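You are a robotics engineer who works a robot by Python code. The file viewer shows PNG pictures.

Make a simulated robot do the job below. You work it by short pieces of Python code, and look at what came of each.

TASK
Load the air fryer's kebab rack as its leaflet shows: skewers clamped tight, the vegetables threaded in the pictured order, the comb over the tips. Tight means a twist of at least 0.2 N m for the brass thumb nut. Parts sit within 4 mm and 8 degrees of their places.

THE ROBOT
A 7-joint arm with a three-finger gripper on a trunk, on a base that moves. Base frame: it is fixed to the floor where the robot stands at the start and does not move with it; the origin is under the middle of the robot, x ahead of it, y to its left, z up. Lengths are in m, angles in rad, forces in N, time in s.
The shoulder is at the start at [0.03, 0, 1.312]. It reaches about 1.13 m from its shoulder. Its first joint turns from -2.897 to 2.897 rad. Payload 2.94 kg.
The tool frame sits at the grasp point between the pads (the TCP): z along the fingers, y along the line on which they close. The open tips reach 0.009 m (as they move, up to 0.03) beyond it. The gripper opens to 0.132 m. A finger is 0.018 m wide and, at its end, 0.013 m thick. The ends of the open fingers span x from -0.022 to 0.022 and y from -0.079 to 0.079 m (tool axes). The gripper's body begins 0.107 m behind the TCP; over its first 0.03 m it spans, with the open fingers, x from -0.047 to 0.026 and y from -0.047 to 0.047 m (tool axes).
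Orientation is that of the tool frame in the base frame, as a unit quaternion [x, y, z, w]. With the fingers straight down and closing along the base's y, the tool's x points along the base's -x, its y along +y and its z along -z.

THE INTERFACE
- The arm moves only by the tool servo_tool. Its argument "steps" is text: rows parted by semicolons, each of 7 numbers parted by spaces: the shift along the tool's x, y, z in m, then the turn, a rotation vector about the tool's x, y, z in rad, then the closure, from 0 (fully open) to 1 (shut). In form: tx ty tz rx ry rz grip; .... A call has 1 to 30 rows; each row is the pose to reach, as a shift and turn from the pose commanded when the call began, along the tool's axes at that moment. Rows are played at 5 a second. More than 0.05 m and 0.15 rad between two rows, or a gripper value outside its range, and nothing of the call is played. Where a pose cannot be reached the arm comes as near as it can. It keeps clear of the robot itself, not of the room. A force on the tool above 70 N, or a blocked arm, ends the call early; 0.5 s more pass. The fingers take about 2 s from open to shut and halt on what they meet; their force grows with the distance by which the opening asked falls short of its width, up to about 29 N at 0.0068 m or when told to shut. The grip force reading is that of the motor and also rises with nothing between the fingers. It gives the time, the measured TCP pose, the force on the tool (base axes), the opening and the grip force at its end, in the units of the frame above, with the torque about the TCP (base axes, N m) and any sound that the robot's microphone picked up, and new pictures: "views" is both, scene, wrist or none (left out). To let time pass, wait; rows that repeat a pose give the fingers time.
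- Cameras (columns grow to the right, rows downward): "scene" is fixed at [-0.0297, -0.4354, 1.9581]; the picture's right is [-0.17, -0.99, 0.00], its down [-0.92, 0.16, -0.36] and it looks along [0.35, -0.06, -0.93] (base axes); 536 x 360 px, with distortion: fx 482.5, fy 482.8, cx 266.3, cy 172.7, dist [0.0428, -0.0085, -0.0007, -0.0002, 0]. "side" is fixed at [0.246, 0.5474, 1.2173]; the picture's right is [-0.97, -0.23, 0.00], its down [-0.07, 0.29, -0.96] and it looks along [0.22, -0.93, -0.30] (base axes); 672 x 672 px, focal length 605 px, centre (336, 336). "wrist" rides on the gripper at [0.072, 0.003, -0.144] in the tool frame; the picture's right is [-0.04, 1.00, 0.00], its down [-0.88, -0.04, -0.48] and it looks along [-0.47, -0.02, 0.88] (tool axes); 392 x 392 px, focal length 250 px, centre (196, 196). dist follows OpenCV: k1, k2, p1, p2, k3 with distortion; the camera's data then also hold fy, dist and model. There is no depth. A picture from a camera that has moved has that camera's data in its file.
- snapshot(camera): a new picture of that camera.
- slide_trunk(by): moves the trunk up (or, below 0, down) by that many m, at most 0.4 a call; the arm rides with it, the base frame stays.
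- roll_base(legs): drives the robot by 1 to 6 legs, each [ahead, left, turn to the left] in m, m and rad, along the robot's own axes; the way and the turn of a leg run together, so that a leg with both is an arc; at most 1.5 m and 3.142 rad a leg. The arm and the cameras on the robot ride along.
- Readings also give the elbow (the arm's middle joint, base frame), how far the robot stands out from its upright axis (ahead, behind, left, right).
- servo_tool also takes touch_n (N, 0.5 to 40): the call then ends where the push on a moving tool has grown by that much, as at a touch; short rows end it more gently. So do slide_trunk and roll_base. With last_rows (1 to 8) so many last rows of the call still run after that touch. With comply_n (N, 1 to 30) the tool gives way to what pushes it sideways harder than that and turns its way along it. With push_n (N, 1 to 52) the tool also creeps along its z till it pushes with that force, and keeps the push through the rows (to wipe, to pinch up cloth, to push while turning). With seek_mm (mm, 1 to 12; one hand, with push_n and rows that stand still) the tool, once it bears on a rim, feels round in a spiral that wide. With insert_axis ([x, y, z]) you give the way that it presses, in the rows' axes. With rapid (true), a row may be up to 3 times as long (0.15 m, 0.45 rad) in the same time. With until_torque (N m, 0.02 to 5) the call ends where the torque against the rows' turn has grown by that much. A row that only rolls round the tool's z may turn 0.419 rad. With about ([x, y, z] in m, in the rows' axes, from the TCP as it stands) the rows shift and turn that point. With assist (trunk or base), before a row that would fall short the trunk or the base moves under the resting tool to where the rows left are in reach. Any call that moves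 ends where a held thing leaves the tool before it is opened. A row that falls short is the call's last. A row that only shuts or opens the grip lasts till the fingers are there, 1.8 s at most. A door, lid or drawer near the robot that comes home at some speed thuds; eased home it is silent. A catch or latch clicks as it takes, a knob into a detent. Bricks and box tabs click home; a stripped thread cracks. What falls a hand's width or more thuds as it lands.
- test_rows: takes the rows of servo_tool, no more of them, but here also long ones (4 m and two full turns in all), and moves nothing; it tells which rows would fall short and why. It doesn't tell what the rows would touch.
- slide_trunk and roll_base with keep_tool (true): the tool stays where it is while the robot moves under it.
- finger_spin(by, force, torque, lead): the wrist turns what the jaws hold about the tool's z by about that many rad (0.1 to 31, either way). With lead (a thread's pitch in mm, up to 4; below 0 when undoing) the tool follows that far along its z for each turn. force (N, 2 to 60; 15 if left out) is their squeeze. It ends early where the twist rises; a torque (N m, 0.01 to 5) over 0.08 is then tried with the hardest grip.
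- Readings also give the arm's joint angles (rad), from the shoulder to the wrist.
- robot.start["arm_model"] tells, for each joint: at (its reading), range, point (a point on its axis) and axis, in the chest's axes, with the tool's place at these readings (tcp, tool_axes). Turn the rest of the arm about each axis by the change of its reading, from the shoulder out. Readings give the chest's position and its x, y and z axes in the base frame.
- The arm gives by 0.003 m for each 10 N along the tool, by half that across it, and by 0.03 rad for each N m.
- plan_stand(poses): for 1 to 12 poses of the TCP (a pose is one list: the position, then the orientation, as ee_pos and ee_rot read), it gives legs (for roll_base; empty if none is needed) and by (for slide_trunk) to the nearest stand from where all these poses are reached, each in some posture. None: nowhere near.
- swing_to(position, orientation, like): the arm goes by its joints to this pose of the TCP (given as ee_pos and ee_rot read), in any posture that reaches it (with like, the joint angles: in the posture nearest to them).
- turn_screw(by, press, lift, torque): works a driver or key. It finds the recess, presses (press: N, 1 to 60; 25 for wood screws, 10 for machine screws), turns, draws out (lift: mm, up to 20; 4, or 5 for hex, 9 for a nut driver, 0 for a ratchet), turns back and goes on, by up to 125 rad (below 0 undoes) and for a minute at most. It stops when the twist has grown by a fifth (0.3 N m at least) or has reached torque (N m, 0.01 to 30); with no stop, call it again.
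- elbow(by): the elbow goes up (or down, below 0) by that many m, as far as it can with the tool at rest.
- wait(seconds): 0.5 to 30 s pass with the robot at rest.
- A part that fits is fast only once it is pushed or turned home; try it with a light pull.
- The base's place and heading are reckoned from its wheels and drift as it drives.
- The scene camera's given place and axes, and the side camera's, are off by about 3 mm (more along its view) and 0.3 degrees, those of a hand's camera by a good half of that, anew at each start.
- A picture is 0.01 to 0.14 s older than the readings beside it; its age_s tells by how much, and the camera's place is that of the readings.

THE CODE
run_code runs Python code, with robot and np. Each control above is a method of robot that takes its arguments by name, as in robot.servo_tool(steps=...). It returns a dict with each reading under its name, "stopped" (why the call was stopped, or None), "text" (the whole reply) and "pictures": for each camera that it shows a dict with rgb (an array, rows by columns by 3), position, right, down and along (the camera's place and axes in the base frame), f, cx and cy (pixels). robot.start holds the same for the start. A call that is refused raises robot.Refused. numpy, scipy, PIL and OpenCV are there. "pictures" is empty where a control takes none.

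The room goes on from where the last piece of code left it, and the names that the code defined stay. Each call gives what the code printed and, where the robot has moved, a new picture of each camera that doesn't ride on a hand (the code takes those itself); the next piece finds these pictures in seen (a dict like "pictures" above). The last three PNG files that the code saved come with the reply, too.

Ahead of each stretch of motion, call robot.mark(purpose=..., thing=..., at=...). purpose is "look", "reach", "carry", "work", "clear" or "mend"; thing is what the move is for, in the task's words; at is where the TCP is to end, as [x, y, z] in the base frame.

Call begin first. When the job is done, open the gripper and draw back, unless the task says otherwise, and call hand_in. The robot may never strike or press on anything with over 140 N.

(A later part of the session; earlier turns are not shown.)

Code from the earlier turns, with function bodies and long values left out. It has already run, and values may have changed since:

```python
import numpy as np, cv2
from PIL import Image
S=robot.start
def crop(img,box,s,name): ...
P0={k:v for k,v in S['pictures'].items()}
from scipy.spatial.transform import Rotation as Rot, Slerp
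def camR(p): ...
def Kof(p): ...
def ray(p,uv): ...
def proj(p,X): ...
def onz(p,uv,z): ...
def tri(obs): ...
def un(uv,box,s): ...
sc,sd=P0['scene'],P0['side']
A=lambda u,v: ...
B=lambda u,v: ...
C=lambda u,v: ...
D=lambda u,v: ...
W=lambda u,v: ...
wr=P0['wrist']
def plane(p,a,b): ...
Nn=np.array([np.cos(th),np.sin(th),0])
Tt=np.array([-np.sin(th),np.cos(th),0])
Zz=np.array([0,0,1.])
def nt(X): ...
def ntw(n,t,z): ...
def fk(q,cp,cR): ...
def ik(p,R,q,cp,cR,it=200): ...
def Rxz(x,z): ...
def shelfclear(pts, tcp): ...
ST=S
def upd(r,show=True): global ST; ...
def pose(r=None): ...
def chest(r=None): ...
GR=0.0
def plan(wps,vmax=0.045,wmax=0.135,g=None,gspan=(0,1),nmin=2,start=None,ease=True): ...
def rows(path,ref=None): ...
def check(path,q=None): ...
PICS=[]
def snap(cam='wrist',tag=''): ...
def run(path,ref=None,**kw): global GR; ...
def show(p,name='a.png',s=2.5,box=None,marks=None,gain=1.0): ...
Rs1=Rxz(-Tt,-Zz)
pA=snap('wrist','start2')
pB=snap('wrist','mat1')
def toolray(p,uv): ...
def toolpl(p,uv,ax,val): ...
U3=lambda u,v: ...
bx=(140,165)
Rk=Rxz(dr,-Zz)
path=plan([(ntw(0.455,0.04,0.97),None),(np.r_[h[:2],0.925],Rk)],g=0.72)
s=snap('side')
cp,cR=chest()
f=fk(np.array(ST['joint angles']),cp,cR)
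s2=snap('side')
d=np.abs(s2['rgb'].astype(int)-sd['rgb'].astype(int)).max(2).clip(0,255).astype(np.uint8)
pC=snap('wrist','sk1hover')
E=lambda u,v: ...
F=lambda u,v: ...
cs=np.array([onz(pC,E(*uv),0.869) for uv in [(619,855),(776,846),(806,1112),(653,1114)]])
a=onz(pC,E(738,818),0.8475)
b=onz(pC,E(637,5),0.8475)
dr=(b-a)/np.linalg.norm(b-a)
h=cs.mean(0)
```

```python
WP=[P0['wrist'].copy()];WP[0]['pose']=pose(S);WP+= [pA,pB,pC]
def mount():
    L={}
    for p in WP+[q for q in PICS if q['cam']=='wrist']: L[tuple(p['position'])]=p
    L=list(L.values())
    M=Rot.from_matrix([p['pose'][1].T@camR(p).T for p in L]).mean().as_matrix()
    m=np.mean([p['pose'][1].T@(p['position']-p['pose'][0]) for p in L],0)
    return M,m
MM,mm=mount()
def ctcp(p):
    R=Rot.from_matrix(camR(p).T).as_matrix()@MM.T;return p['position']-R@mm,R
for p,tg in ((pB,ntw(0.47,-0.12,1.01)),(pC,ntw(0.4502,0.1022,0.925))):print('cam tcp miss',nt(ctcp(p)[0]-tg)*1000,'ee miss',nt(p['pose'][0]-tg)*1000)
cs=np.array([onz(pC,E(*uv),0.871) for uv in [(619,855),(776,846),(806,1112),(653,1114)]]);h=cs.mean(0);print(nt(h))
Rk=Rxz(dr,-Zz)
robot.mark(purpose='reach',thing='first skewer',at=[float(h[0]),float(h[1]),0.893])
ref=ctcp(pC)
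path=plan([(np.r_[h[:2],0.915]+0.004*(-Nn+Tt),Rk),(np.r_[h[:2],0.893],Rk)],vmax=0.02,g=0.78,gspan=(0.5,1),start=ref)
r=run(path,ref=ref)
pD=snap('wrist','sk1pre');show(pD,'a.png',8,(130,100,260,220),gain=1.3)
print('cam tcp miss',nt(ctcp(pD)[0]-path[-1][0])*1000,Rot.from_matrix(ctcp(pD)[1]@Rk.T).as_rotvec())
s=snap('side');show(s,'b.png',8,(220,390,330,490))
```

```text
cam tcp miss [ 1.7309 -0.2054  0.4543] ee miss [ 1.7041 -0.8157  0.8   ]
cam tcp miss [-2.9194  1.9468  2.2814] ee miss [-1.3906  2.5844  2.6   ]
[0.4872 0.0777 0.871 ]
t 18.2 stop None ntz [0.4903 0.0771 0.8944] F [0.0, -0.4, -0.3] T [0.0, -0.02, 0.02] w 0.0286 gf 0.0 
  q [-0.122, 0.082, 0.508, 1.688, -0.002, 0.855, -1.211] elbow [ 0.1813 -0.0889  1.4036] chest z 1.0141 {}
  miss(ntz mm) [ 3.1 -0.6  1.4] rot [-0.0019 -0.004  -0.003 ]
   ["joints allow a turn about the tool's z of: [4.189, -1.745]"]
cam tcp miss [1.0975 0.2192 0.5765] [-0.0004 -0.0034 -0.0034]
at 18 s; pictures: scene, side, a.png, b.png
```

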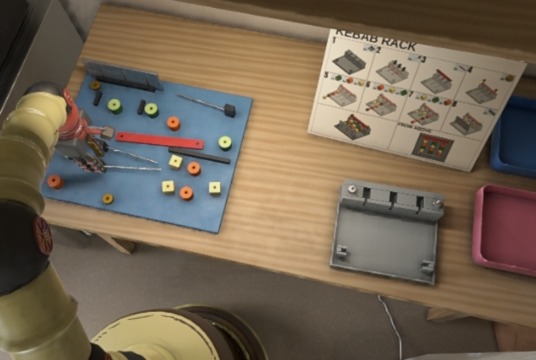

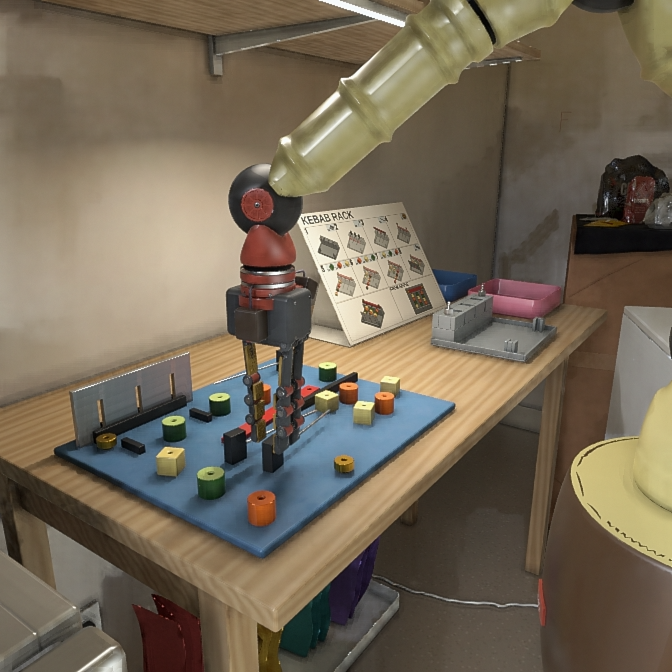

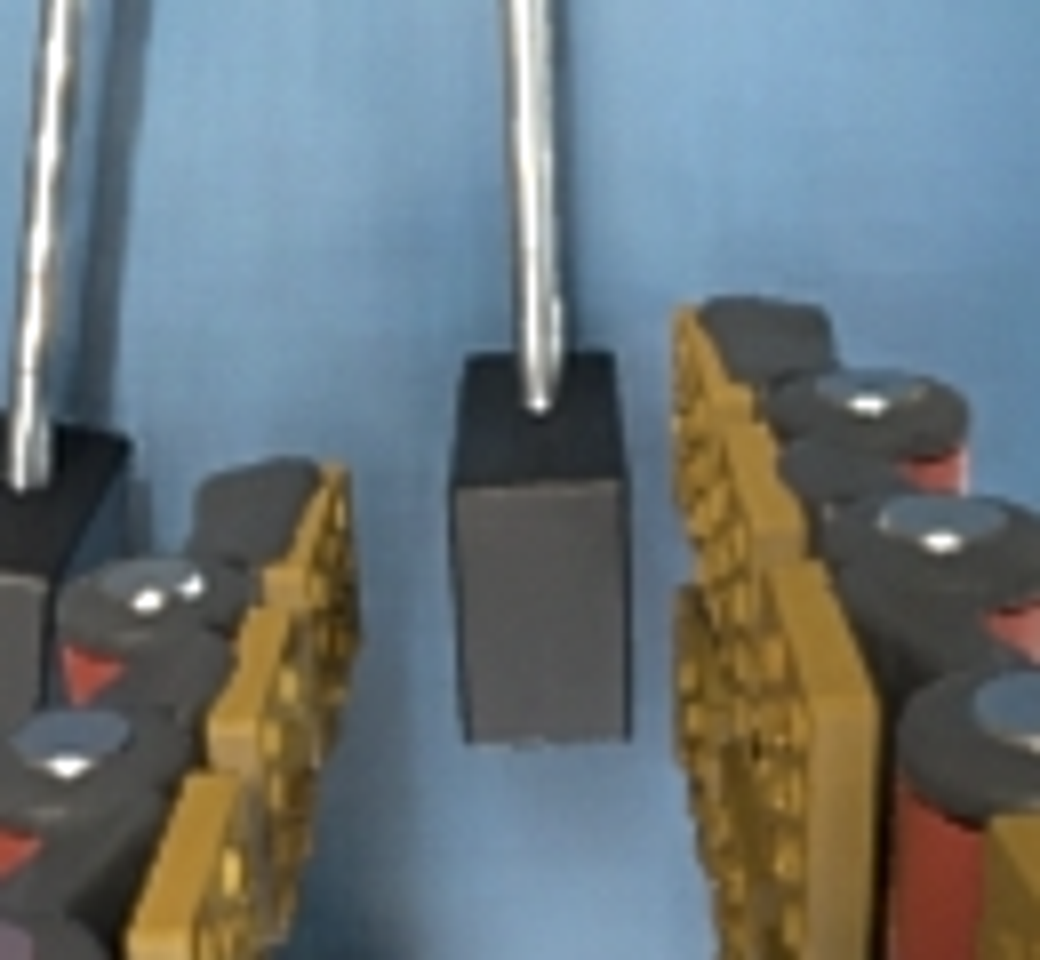

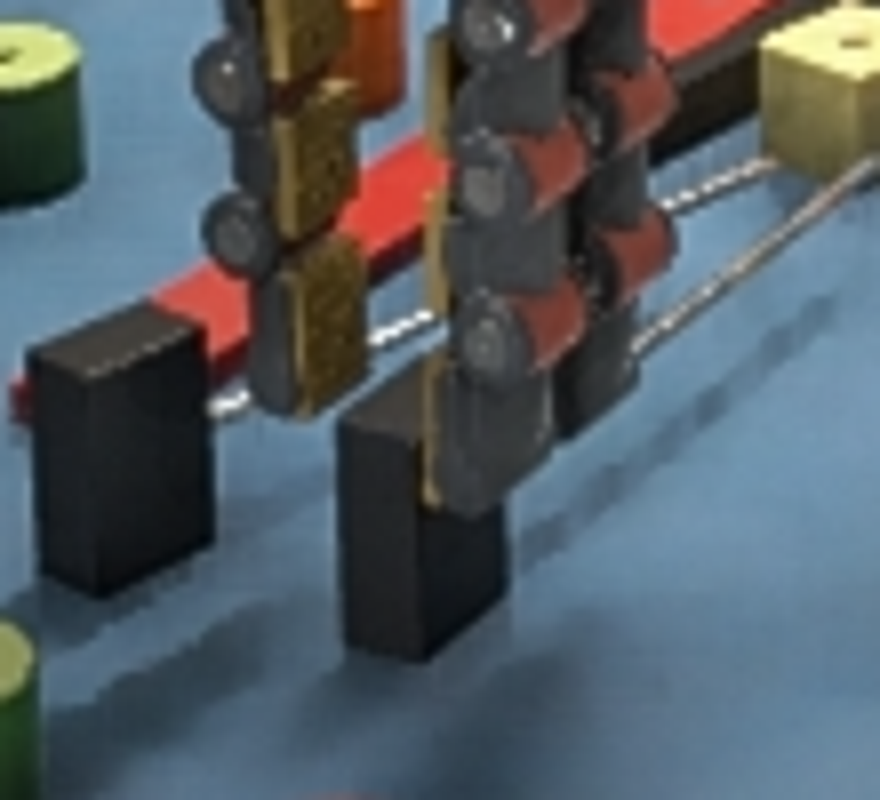

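```python
G=lambda u,v:un((u,v),(130,100),8);K=lambda u,v:un((u,v),(220,390),8)
sD=s
for nm,w,ss in [('handle back-right top',(630,741),(421,445)),('handle back-left top',(468,742),(337,424)),('thumb tip +x',(349,462),(368,368)),('thumb tip -x',(361,650),(305,418)),('finger2 tip -x',(676,758),(440,508))]:
    X,e=tri([(pD,G(*w)),(sD,K(*ss))]);tp,R=ctcp(pD);print(nm,nt(X),np.round(e,4),'tool',R.T@(X-tp))
for nm,w,c in [('fl',(456,488),(619,855)),('fr',(624,483),(776,846)),('br',(630,741),(806,1112)),('bl',(468,742),(653,1114))]:
    X,e=tri([(pD,G(*w)),(pC,E(*c))]);print(nm,nt(X),np.round(e,4))
```

```text
handle back-right top [0.4775 0.092  0.8684] [0.0007 0.0007] tool [-0.0153  0.009   0.0252]
handle back-left top [0.4929 0.0937 0.8682] [0.0005 0.0005] tool [-0.015  -0.0066  0.0255]
thumb tip +x [0.5067 0.0692 0.8635] [0.0006 0.0006] tool [ 0.0111 -0.017   0.0302]
thumb tip -x [0.5043 0.0878 0.8632] [0.0001 0.0001] tool [-0.0076 -0.017   0.0305]
finger2 tip -x [0.4713 0.0964 0.8615] [0.0015 0.0015] tool [-0.0205  0.0145  0.032 ]
fl [0.4958 0.0661 0.8741] [0.0005 0.0005]
fr [0.4814 0.0642 0.874 ] [0.0007 0.0007]
br [0.4781 0.0892 0.8737] [0.0006 0.0006]
bl [0.493  0.0903 0.8745] [0.0005 0.0005]
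at 18 s; pictures: none, as the robot has not moved
```

```python
def Hm(p,R):
    M=np.eye(4);M[:3,:3]=R;M[:3,3]=p;return M
h_old=onz(pB,un((767,1110),(140,165),10),0.869)
a_=onz(pB,un((745,965),bx,10),0.8475);b_=onz(pB,un((592,152),bx,10),0.8475)
steps=[np.linalg.inv(Hm(*pA['pose']))@Hm(ntw(0.47,-0.12,1.01),Rs1),
       np.linalg.inv(Hm(*pB['pose']))@Hm(np.r_[h_old[:2],0.925],Rxz(b_-a_,-Zz)),
       np.linalg.inv(Hm(*ctcp(pC)))@Hm(np.r_[h[:2],0.893],Rk)]
C0=Hm(*pA['pose']);ch=[C0]
for s_ in steps:ch.append(ch[-1]@s_)
for c,p in zip(ch,(pA,pB,pC,pD)):
    for nm,(tp,R) in (('ee',p['pose']),('cam',ctcp(p))):
        print(nm,(nt(tp-c[:3,3])*1000).round(1),(nt(Rot.from_matrix(R@c[:3,:3].T).as_rotvec())*1000).round(1))
```

```text
ee [0. 0. 0.] [0. 0. 0.]
cam [ 1.3 -0.5  0.7] [ 1.4 -0.5  0.5]
ee [ 1.7 -0.8  0.8] [-3.3  2.3 -1.9]
cam [ 1.7 -0.2  0.5] [-3.9 -0.1 -0.3]
ee [0.5 1.5 2.7] [-3.6 -2.2 -1.4]
cam [-1.   0.9  2.4] [-3.9  0.6 -3.1]
ee [2.  0.  3.9] [-4.2 -3.8 -6.1]
cam [-0.   0.9  3. ] [-3.  -2.7 -6.5]
at 18 s; pictures: none, as the robot has not moved
```

```python
LOG=[]
def raw(L,**kw):
    global GR
    s=';'.join(' '.join('%.5f'%v for v in row) for row in L)
    r=robot.servo_tool(steps=s,**kw);GR=L[-1][6];upd(r)
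    extra=[l for l in r['text'].split('\n') if l.split(':')[0] not in S.keys() and not l.startswith('joints allow')]
    if extra:print('  ',extra)
    return r
r=raw([[-0.003,0.002,0.004,0,0,0,0.80],[-0.003,0.002,0.004,0,0,0,1.0]])
pE=snap('wrist','sk1grip');show(pE,'a.png',3)
s=snap('side');show(s,'b.png',6,(200,330,350,490))
```

```text
t 19.2 stop None ntz [0.4869 0.0793 0.8905] F [-0.5, 0.0, -1.3] T [0.01, 0.0, -0.04] w 0.0161 gf 28.2 
  q [-0.131, 0.084, 0.511, 1.689, -0.003, 0.848, -1.201] elbow [ 0.1841 -0.084   1.4007] chest z 1.0141 {}
at 19 s; pictures: scene, side, a.png, b.png
```

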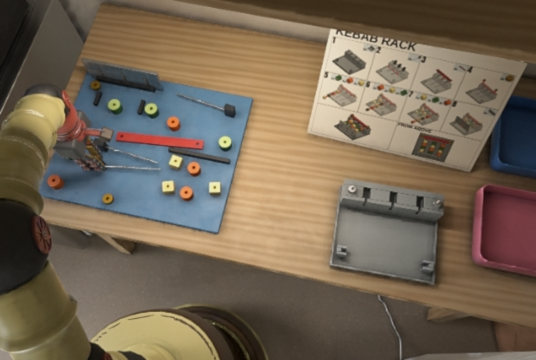

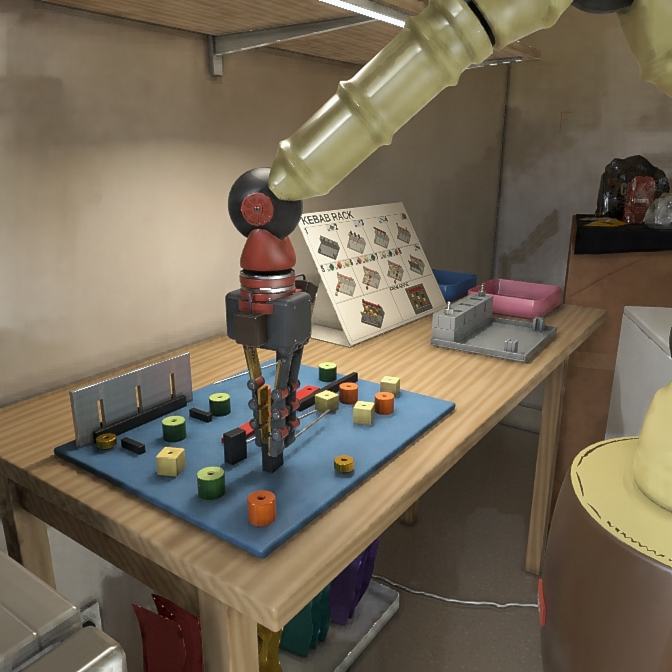

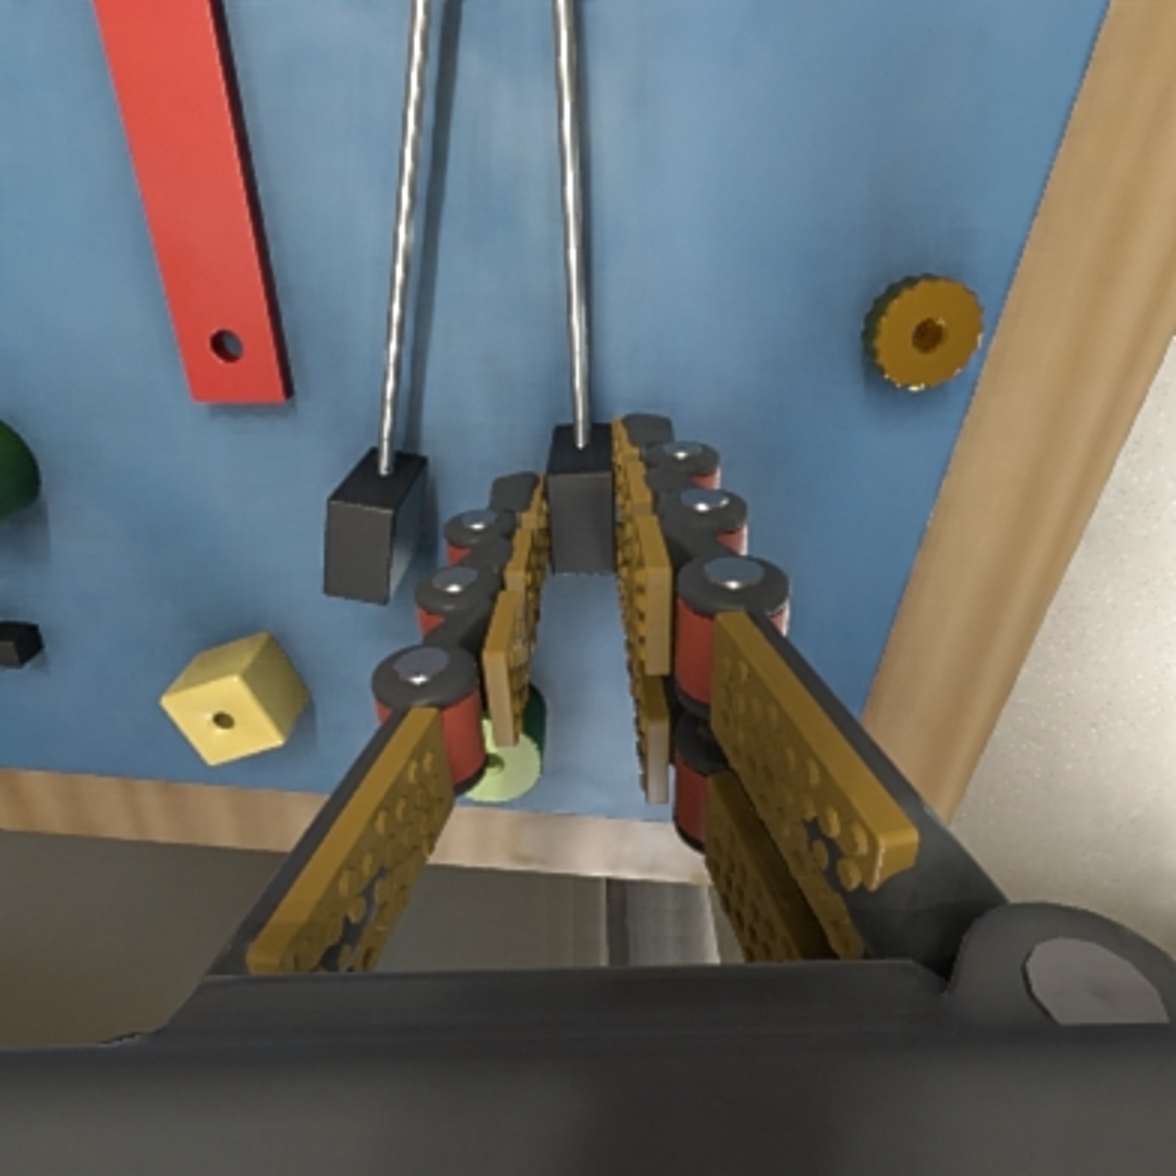

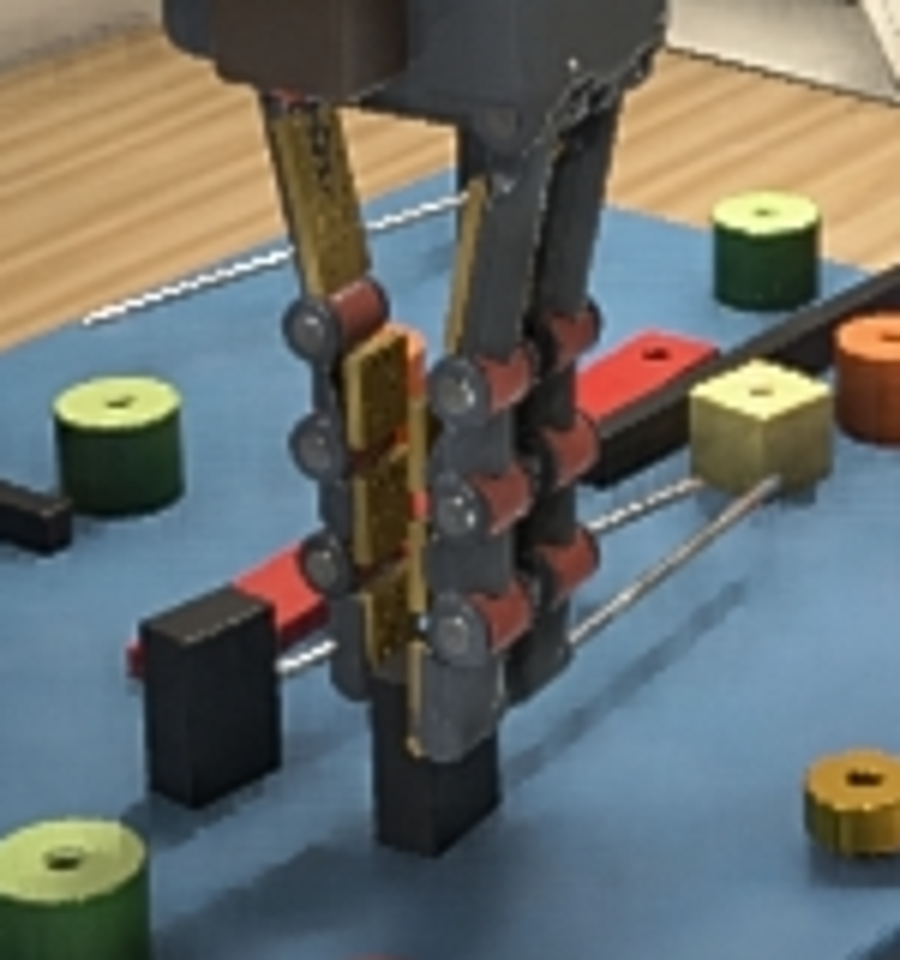

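```python
def go(wps,ref=None,chk=True,kw={},**k):
    ref=ref or best()
    path=plan(wps,start=ref,**k)
    if chk:check(path)
    return run(path,ref=ref,**kw)
def best():
    p=robot.snapshot(camera='wrist')['pictures']['wrist']
    a,Ra=ctcp(p);b,Rb=pose()
    return (a+b)/2,Rot.from_matrix([Ra,Rb]).mean().as_matrix()
thr=np.radians(-20.3);Nr=np.array([np.cos(thr),np.sin(thr),0]);Tr=np.array([-np.sin(thr),np.cos(thr),0])
Rrack=Rxz(-Nr,-Zz)
p,R=pose()
robot.mark(purpose='carry',thing='first skewer',at=ntw(0.532,-0.572,0.92).tolist())
r=go([(p+[0,0,0.06],R),(ntw(0.49,-0.08,1.01),None),(ntw(0.52,-0.49,1.02),Rrack)])
pF=snap('wrist','rack1');show(pF,'a.png',3)
```

```text
rows 16 shelf 0.123 ikerr 0.0 qend [ 0.96  0.19  0.34  1.43  0.01  1.18 -0.61] maxdq [0.1  0.06 0.04 0.07 0.   0.09 0.09]
t 23.7 stop None ntz [ 0.5251 -0.4899  1.0169] F [-0.5, -0.5, -0.4] T [-0.01, 0.04, -0.01] w 0.0161 gf 29.5 
  q [0.946, 0.187, 0.344, 1.433, 0.007, 1.178, -0.606] elbow [ 0.1829 -0.2767  1.4055] chest z 1.0143 {}
  miss(ntz mm) [ 5.1  0.1 -3.1] rot [ 0.0052 -0.005   0.0085]
   ["joints allow a turn about the tool's z of: [3.491, -2.269]"]
at 24 s; pictures: scene, side, a.png
```

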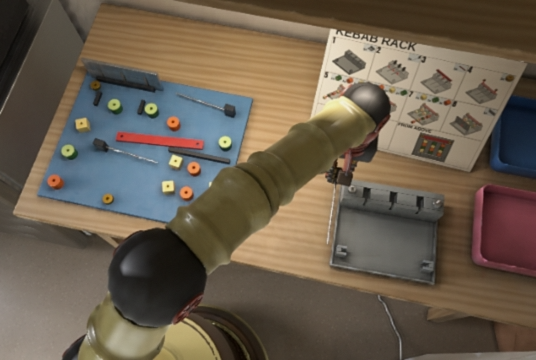

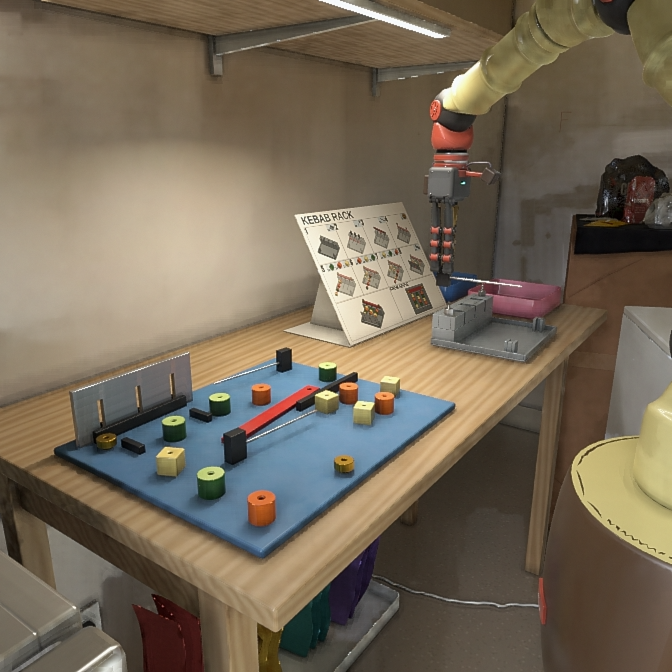

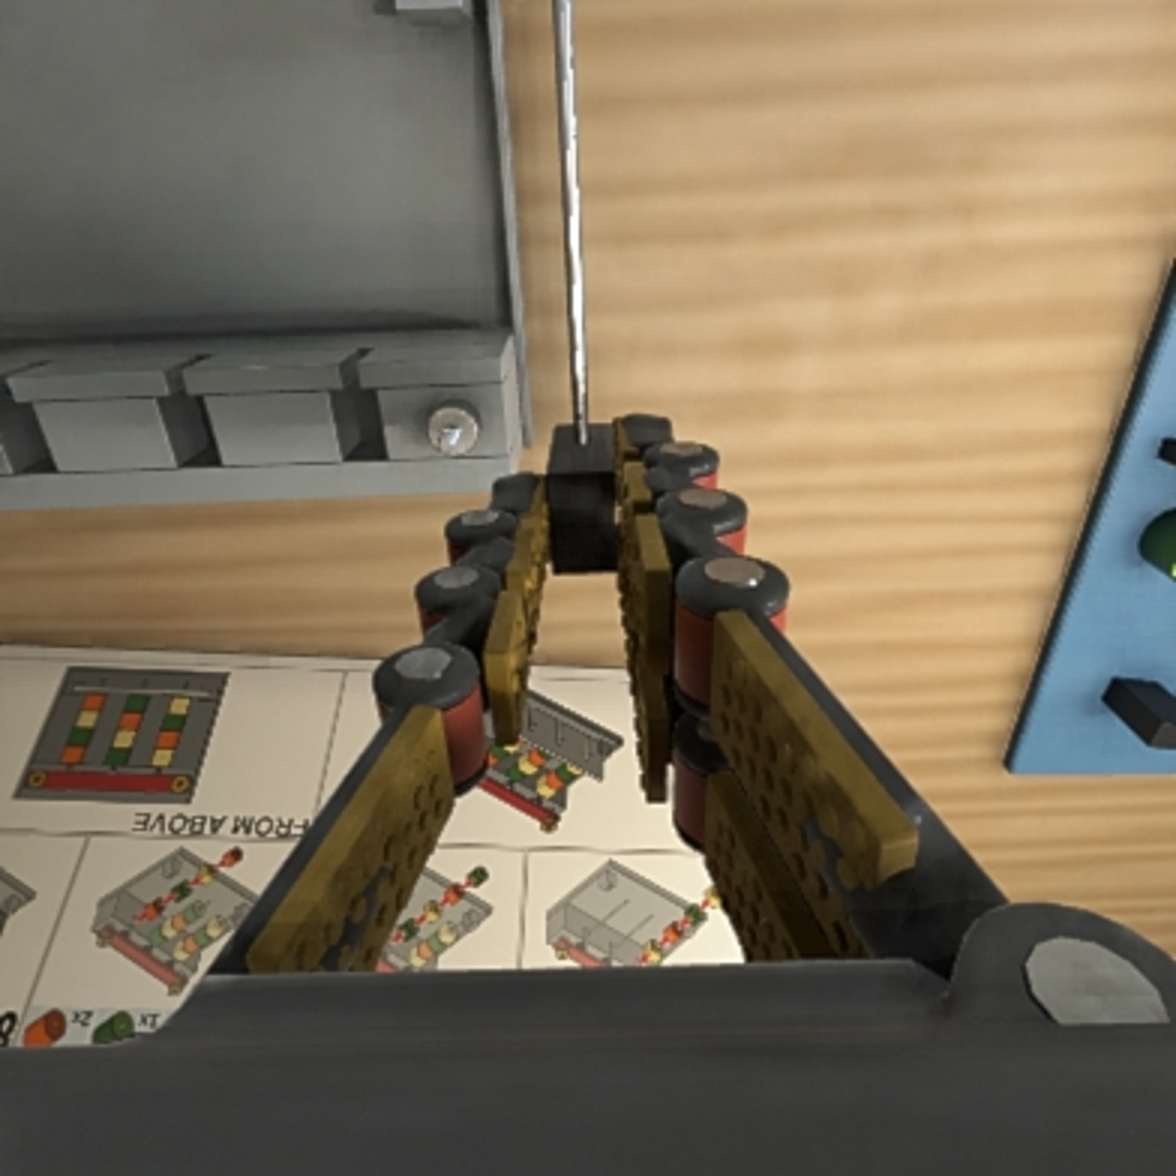

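```python
steps.append(Hm([-0.003,0.002,0.004],np.eye(3)))
refE=(lambda a,b:((a[0]+b[0])/2,Rot.from_matrix([a[1],b[1]]).mean().as_matrix()))(ctcp(pE),pE['pose'])
steps.append(np.linalg.inv(Hm(*refE))@Hm(ntw(0.52,-0.49,1.02),Rrack))
ch=[C0]
for s_ in steps:ch.append(ch[-1]@s_)
for c,p in zip(ch,(pA,pB,pC,pD,pE,pF)):
    for nm,(tp,R) in (('ee',p['pose']),('cam',ctcp(p))):
        print(nm,(nt(tp-c[:3,3])*1000).round(1),(nt(Rot.from_matrix(R@c[:3,:3].T).as_rotvec())*1000).round(1))
def avg(n=6,cam='wrist'):
    ps=[robot.snapshot(camera=cam)['pictures'][cam] for i in range(n)]
    p=dict(ps[0]);p['rgb']=np.mean([q['rgb'] for q in ps],0).round().astype(np.uint8);p['pose']=pose();p['width']=ST['width'];p['cam']=cam;return p
pFa=avg()
src=np.float32([U3(190,803),U3(14,799),U3(68,667),U3(229,673)])
dst=np.float32([[100,100],[1060,100],[1060,900],[100,900]])
Hh=cv2.getPerspectiveTransform(src,dst)
Image.fromarray(cv2.warpPerspective(cv2.convertScaleAbs(pFa['rgb'],alpha=1.3),Hh,(1160,1000),flags=cv2.INTER_CUBIC)).save('a.png')
show(pFa,'b.png',7,(0,100,190,180),gain=1.4)
```

```text
ee [0. 0. 0.] [0. 0. 0.]
cam [ 1.3 -0.5  0.7] [ 1.4 -0.5  0.5]
ee [ 1.7 -0.8  0.8] [-3.3  2.3 -1.9]
cam [ 1.7 -0.2  0.5] [-3.9 -0.1 -0.3]
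ee [0.5 1.5 2.7] [-3.6 -2.2 -1.4]
cam [-1.   0.9  2.4] [-3.9  0.6 -3.1]
ee [2.  0.  3.9] [-4.2 -3.8 -6.1]
cam [-0.   0.9  3. ] [-3.  -2.7 -6.5]
ee [ 1.  -0.4  4. ] [-4.2 -3.8 -6.1]
cam [0.9 0.5 3.4] [-5.6 -1.5 -6.7]
ee [2.  0.5 3.5] [ 1.8 -5.4  2.1]
cam [ 1.4 -0.6  3.1] [ 2.6 -4.6  1.3]
at 24 s; pictures: a.png, b.png
```

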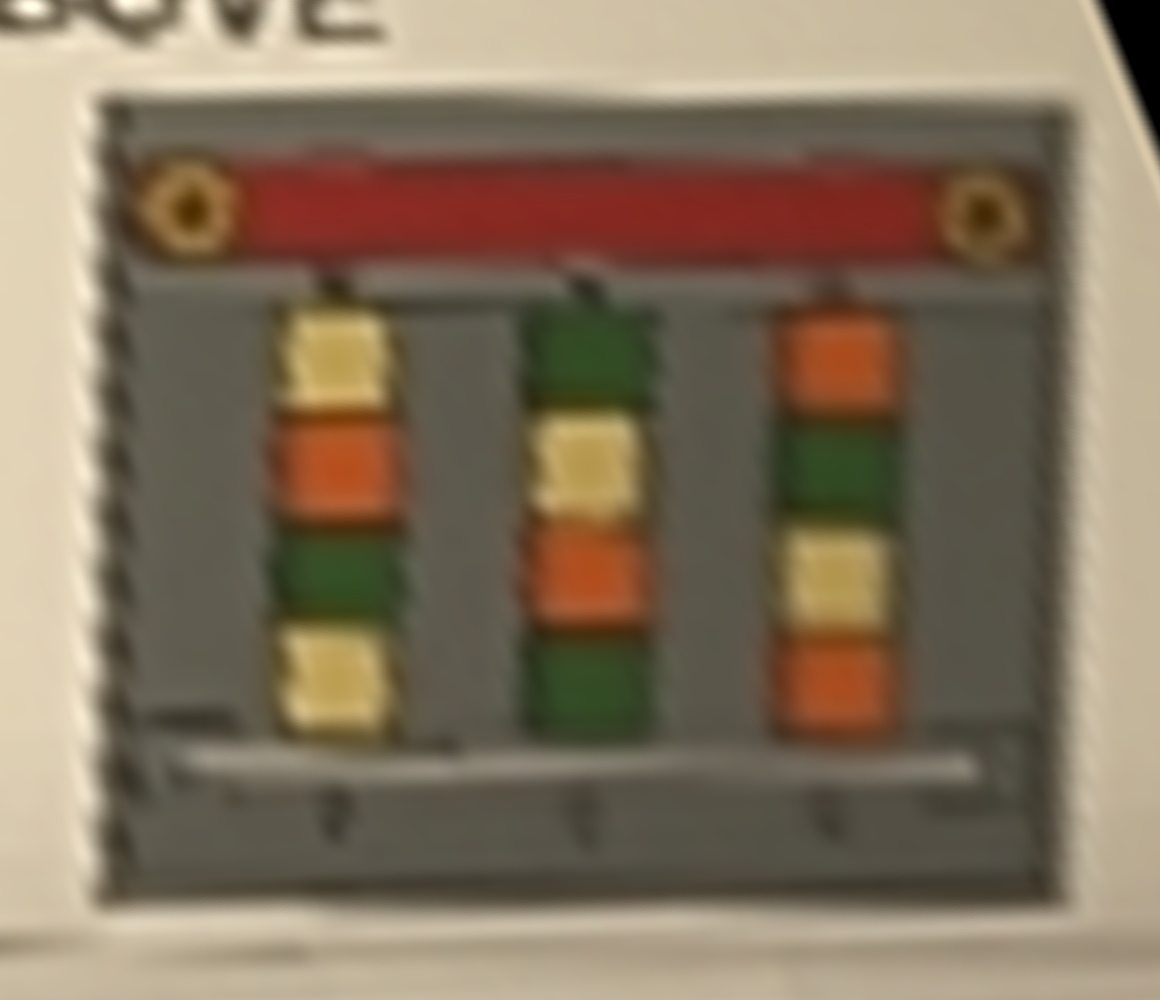

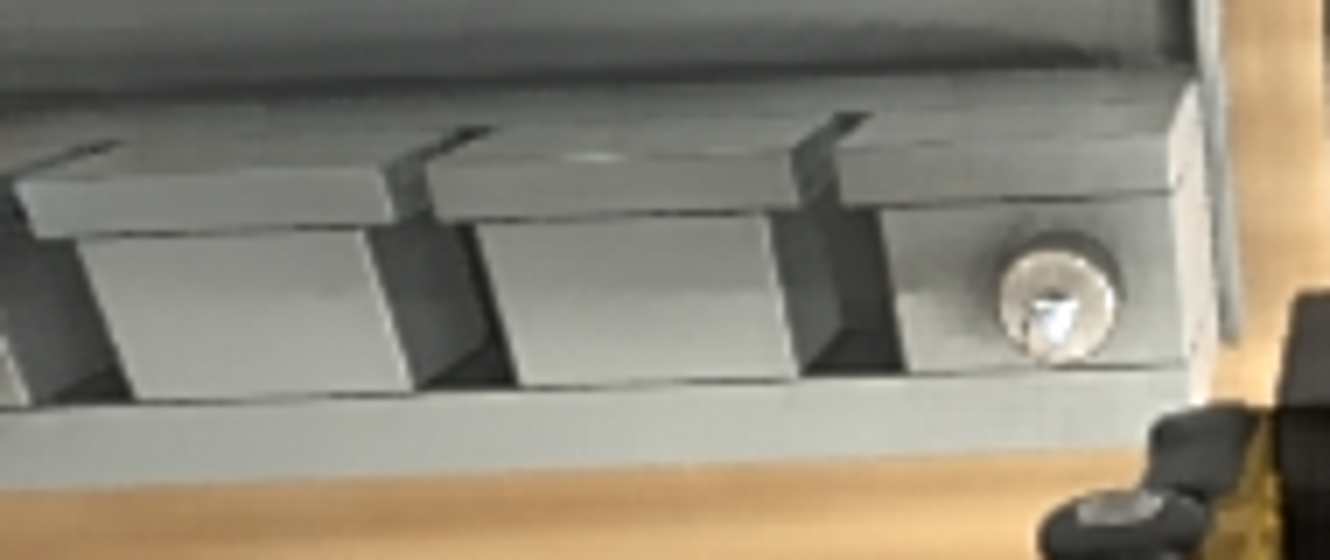

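```python
class Trk:
    def __init__(s,C):
        s.C=C.copy();s.P=np.diag([0.004**2]*3+[0.001**2]*3)
    def step(s,D):
        p0=s.C[:3,3].copy();s.C=s.C@D;d=s.C[:3,3]-p0
        U,_,Vt=np.linalg.svd(s.C[:3,:3]);s.C[:3,:3]=U@Vt
        Fm=np.eye(6);Fm[3:,:3]=-np.array([[0,-d[2],d[1]],[d[2],0,-d[0]],[-d[1],d[0],0]])
        s.P=Fm@s.P@Fm.T+np.diag([0.0003**2]*3+[0.0001**2]*3)
    def meas(s,p,R,sp=0.0008,sr=0.004):
        y=np.r_[Rot.from_matrix(R@s.C[:3,:3].T).as_rotvec(),p-s.C[:3,3]]
        Kk=s.P@np.linalg.inv(s.P+np.diag([sr**2]*3+[sp**2]*3));x=Kk@y;s.P=(np.eye(6)-Kk)@s.P
        s.C[:3,:3]=Rot.from_rotvec(x[:3]).as_matrix()@s.C[:3,:3];s.C[:3,3]+=x[3:]
        return y
    def get(s):return s.C[:3,3].copy(),s.C[:3,:3].copy()
def both(p):
    a,Ra=ctcp(p);b,Rb=p['pose'];return (a+b)/2,Rot.from_matrix([Ra,Rb]).mean().as_matrix()
MM,mm=mount()
TK=Trk(Hm(*both(pA)))
for D_,p in zip(steps,(pB,pC,pD,pE,pF)):
    TK.step(D_);y=TK.meas(*both(p));print((nt(y[3:])*1000).round(1),(nt(y[:3])*1000).round(1))
print(nt(TK.get()[0]),np.sqrt(np.diag(TK.P)))
def mv(wps,kw={},chk=True,path=None,pic=True,**k):
    """move along waypoints relative to the tracked commanded pose"""
    global GR
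    ref=TK.get()
    if path is None: path=plan(wps,start=ref,**k)
    if chk:check(path)
    r=robot.servo_tool(steps=rows(path,ref),**kw);GR=path[-1][2];upd(r)
    extra=[l for l in r['text'].split('\n') if l.split(':')[0] not in S.keys() and not l.startswith('joints allow')]
    if extra:print('  ',extra)
    p=avg(4);PICS.append(p);mp,mR=both(p)
    TK.step(np.linalg.inv(Hm(*ref))@Hm(path[-1][0],path[-1][1]))
    if r['stopped'] or 'push_n' in kw or 'comply_n' in kw:
        TK.C[:3,3]=mp;TK.P[3:,:]=0;TK.P[:,3:]=0;TK.P[3:,3:]=np.eye(3)*0.002**2;TK.P[:3,:3]+=np.eye(3)*0.003**2
    y=TK.meas(mp,mR);print('  resid mm',(nt(y[3:])*1000).round(1),'mrad',(nt(y[:3])*1000).round(1),'to target',(nt(mp-path[-1][0])*1000).round(1))
    return p
Q7=lambda u,v:un((u,v),(0,100),7)
zb=0.887
for nm,cs_ in (('p1',[(767,212),(877,208),(906,372),(798,376)]),('p2',[(362,229),(473,224),(518,385),(413,391)])):
    c=np.array([onz(pFa,Q7(*uv),zb) for uv in cs_]);print(nm,nt(c.mean(0)),np.linalg.norm(c-np.roll(c,1,0),axis=1))
e1=onz(pFa,Q7(27,405),zb);e2=onz(pFa,Q7(1183,365),zb);d=e2-e1;print('heading',np.degrees(np.arctan2(d[1],d[0]))-90)
e1=onz(pFa,Q7(40,240),zb);e2=onz(pFa,Q7(1170,192),zb);d=e2-e1;print('heading',np.degrees(np.arctan2(d[1],d[0]))-90)
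print('tri block frontL',tri([(pFa,Q7(1167,137)),(sd,D(282,380))]),tri([(pFa,Q7(1167,137)),(wr,W(697,793))]))
show(pFa,'a.png',10,(160,110,230,210),gain=2.2)
```

```text
[ 1.3 -0.4  0. ] [-4.   1.1 -1.3]
[-2.   1.8  2.3] [-2.8 -0.5 -0.8]
[0.4 0.1 1.9] [-4.6 -3.3 -6.5]
[ 0.1 -0.3  1.5] [-6.  -1.6 -5.9]
[ 1.4 -0.1  1.1] [ 1.1 -3.2  2.9]
[ 0.524  -0.4903  1.0163] [0.0012 0.0014 0.0011 0.0005 0.0004 0.0006]
p1 [ 0.5294 -0.5757  0.887 ] [0.0264 0.0171 0.0264 0.0176]
p2 [ 0.5307 -0.6388  0.887 ] [0.0263 0.0174 0.0261 0.0173]
heading -20.37429527265556
heading -19.989887609363194
tri block frontL (array([ 0.2827, -0.6704,  0.8877]), [0.002029543164035321, 0.00202954316403533]) (array([ 0.2791, -0.6716,  0.8932]), [0.002285520392568317, 0.002285520392568352])
at 24 s; pictures: a.png
```

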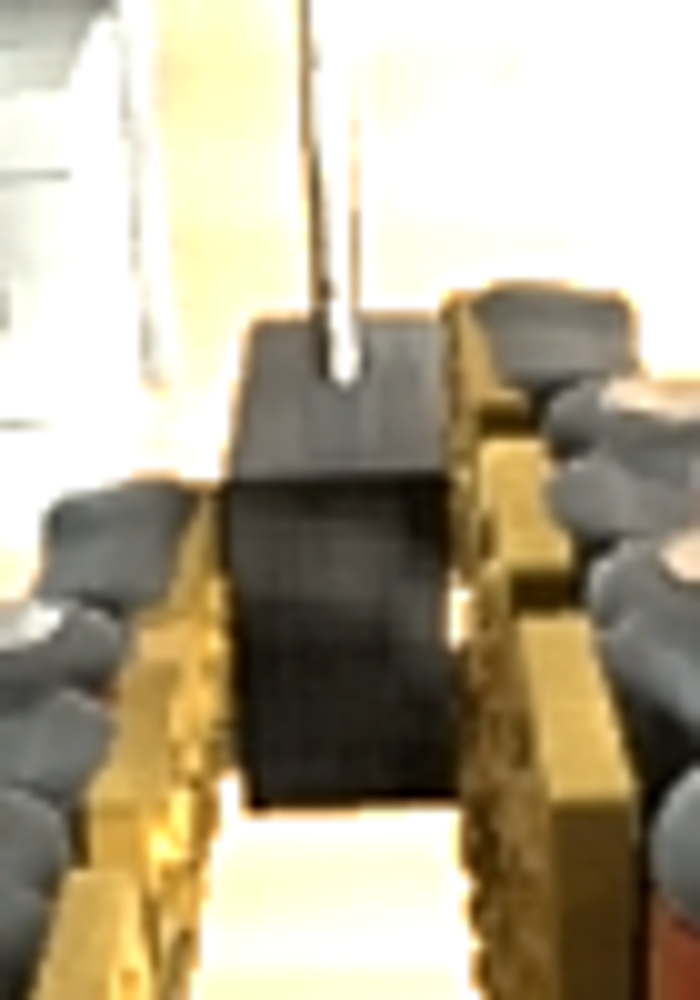

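```python
def toolray(p,uv):
    o,d=ray(p,uv);tp,R=ctcp(p);return R.T@(o-tp),R.T@d
Z=lambda u,v:un((u,v),(160,110),10)
c=np.array([toolpl(pFa,Z(*uv),2,0.0215) for uv in [(225,480),(447,475),(462,802),(245,808)]]);print(c,c.mean(0),np.linalg.norm(c-np.roll(c,1,0),axis=1))
xf=c[:2,0].mean()
print('bottom front',[toolpl(pFa,Z(*uv),0,xf) for uv in [(250,318),(440,315)]],'root',toolpl(pFa,Z(345,385),0,xf))
print('rod far',toolpl(pFa,U3(563,2),2,0.042))
s=avg(4,'side');show(s,'b.png',10,(420,250,540,320))
```

```text
[[ 0.0139 -0.0092  0.0215]
 [ 0.0136  0.0061  0.0215]
 [-0.0117  0.0065  0.0215]
 [-0.0115 -0.0095  0.0215]] [ 0.0011 -0.0015  0.0215] [0.0254 0.0153 0.0253 0.016 ]
bottom front [array([ 0.0138, -0.0091,  0.0617]), array([0.0138, 0.0066, 0.0602])] root [ 0.0138 -0.0011  0.0423]
rod far [ 0.1039 -0.0008  0.042 ]
at 24 s; pictures: b.png
```

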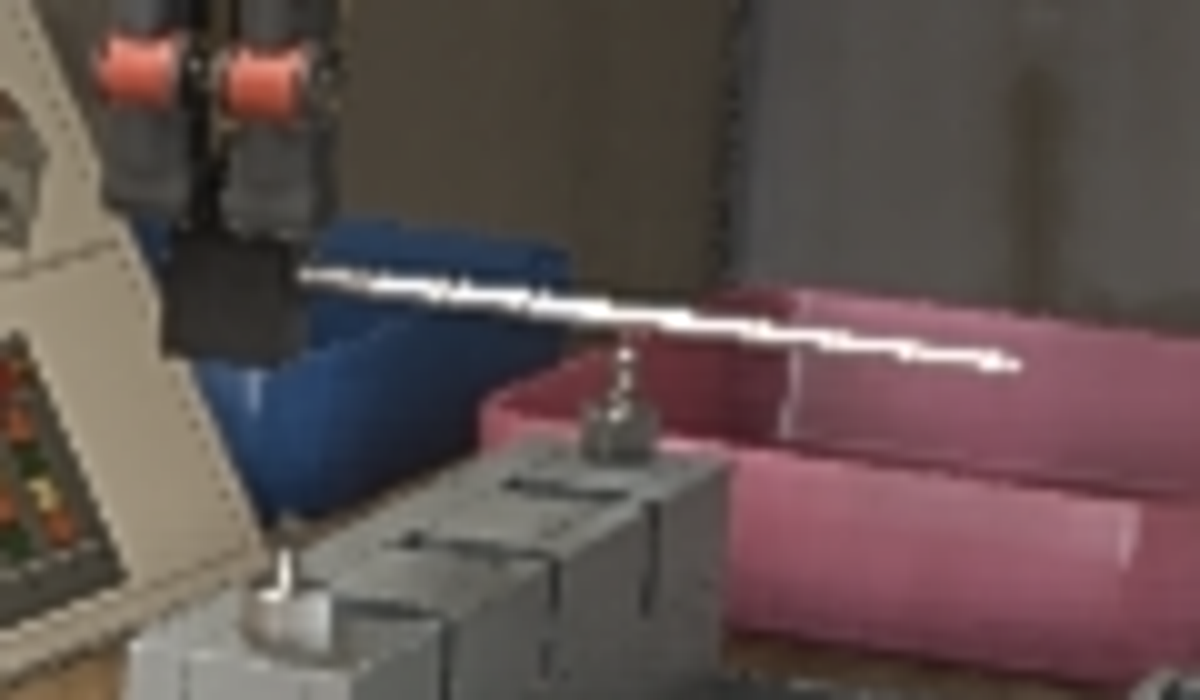

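```python
def onplane(p,uv,X0,n):
    o,d=ray(p,uv);return o+d*((X0-o)@n)/(d@n)
tp,R=both(pFa)
a=onplane(s,un((300,272),(420,250),10),tp,R[:,1]);b=onplane(s,un((1020,365),(420,250),10),tp,R[:,1]);print(R.T@(a-tp),R.T@(b-tp))
thr=np.radians(-20.2);Nr=np.array([np.cos(thr),np.sin(thr),0]);Tr=np.array([-np.sin(thr),np.cos(thr),0]);Rrack=Rxz(-Nr,-Zz)
pk1=ntw(0.5285,-0.5750,0.889)
hb=np.array([0.0011,-0.0013,0.061])
tgt=pk1+[0,0,0.007]-Rrack@hb
pG=mv([(tgt+[0,0,0.04]+0.006*Tr,Rrack),(tgt,Rrack)],vmax=0.03)
show(pG,'a.png',9,(135,95,255,205),gain=1.5)
s=avg(4,'side');show(s,'b.png',10,(420,260,540,350))
```

```text
[ 0.0116 -0.      0.0404] [0.1538 0.     0.0415]
rows 6 shelf 0.125 ikerr 0.0 qend [ 1.05  0.36  0.35  1.31  0.    1.12 -0.7 ] maxdq [0.03 0.05 0.02 0.04 0.   0.04 0.03]
t 25.3 stop None ntz [ 0.5291 -0.5735  0.9561] F [0.0, -0.6, -0.4] T [0.0, 0.03, -0.02] w 0.0161 gf 29.2 
  q [1.049, 0.333, 0.36, 1.333, 0.002, 1.11, -0.7] elbow [ 0.2221 -0.3289  1.3714] chest z 1.0148 {}
  resid mm [-1.3  0.4 -1.3] mrad [ 1.1 -2.4 -0.2] to target [-1.3  0.4 -1.3]
at 25 s; pictures: scene, side, a.png, b.png
```

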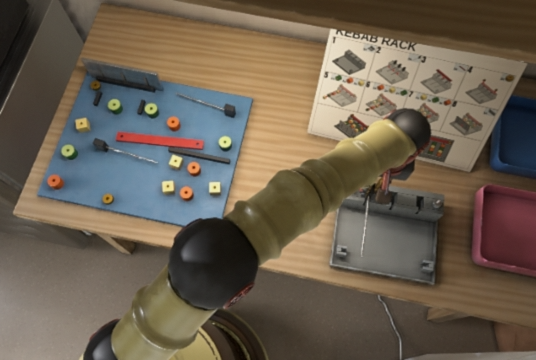

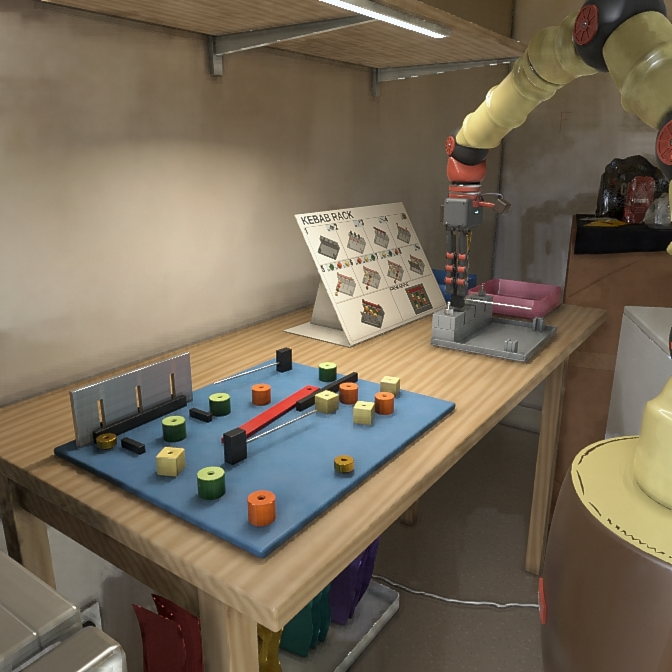

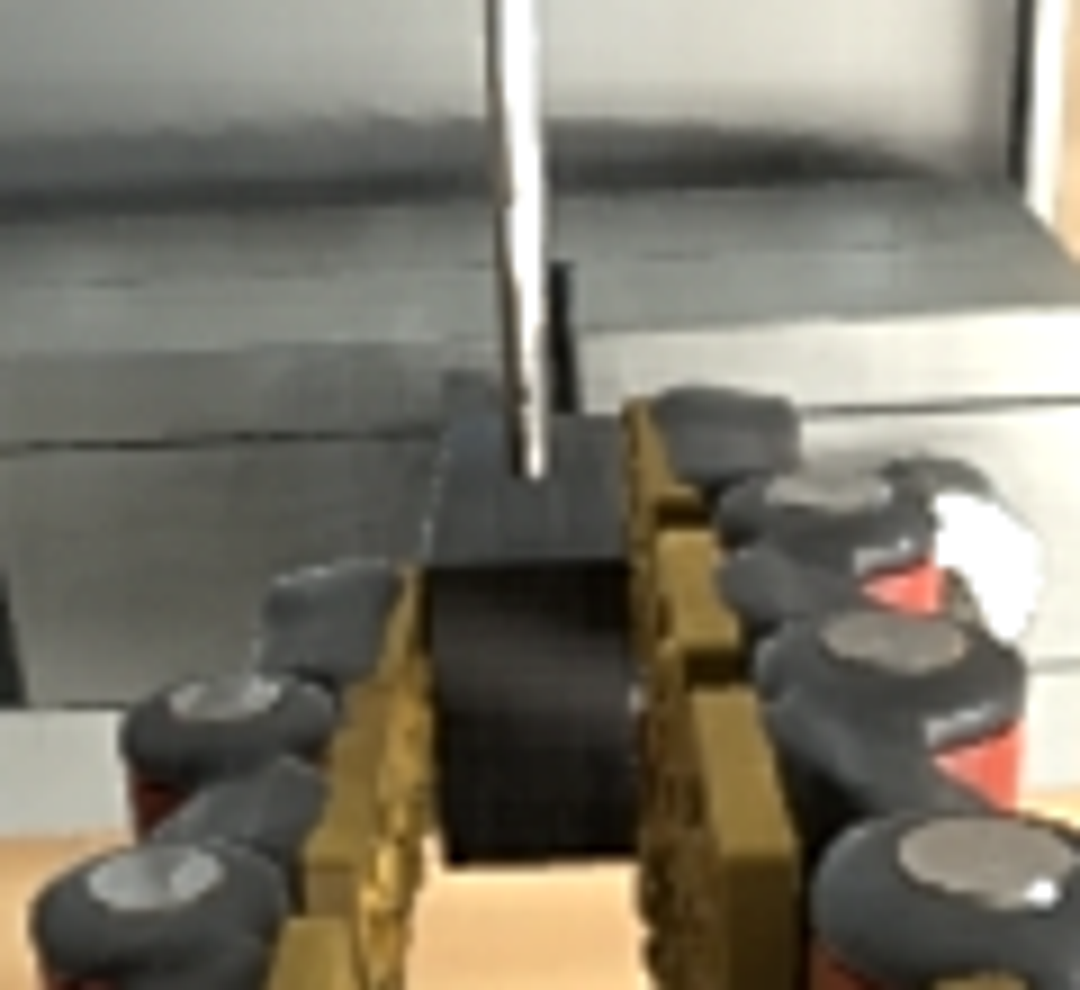

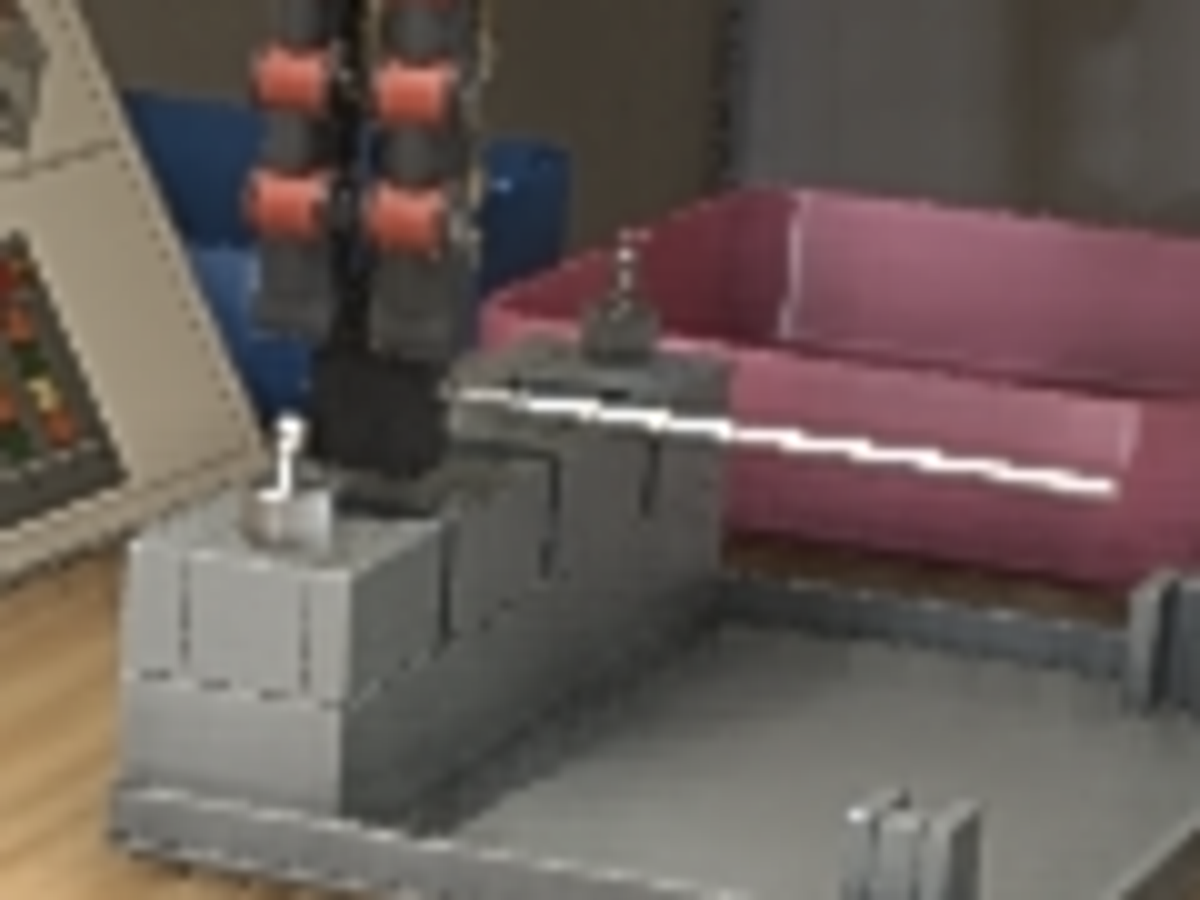

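```python
Y=lambda u,v:un((u,v),(135,95),9)
for zt in (0.0675,0.0687):
  print(zt)
  for nm,uv in dict(f0=(0,450),f1=(420,433),f2=(800,410),f3=(1080,398),b0=(20,707),b1=(1080,665),slotR=(574,336),slotR2=(579,408),p2edge=(27,703)).items():print(nm,toolpl(pG,Y(*uv),2,zt))
print('slot bottom R',toolpl(pG,Y(570,263),0,0.0245))
show(pG,'a.png',3,gain=1.3)
print('slot w',np.linalg.norm(onz(pFa,Q7(790,150),zb)-onz(pFa,Q7(832,149),zb)),np.linalg.norm(onz(pFa,Q7(382,166),zb)-onz(pFa,Q7(425,165),zb)))
```

```text
0.0675
f0 [ 0.0112 -0.0527  0.0675]
f1 [ 0.0111 -0.0124  0.0675]
f2 [0.0118 0.0238 0.0675]
f3 [0.0118 0.0503 0.0675]
b0 [-0.0154 -0.055   0.0675]
b1 [-0.0154  0.0521  0.0675]
slotR [0.0197 0.0026 0.0675]
slotR2 [0.0129 0.0028 0.0675]
p2edge [-0.015  -0.0542  0.0675]
0.0687
f0 [ 0.0108 -0.0531  0.0687]
f1 [ 0.0107 -0.0125  0.0687]
f2 [0.0114 0.0239 0.0687]
f3 [0.0114 0.0505 0.0687]
b0 [-0.0159 -0.0553  0.0687]
b1 [-0.0159  0.0524  0.0687]
slotR [0.0194 0.0026 0.0687]
slotR2 [0.0125 0.0028 0.0687]
p2edge [-0.0155 -0.0545  0.0687]
slot bottom R [0.0245 0.0025 0.0763]
slot w 0.006407529848526753 0.00658554189104561
at 25 s; pictures: a.png
```

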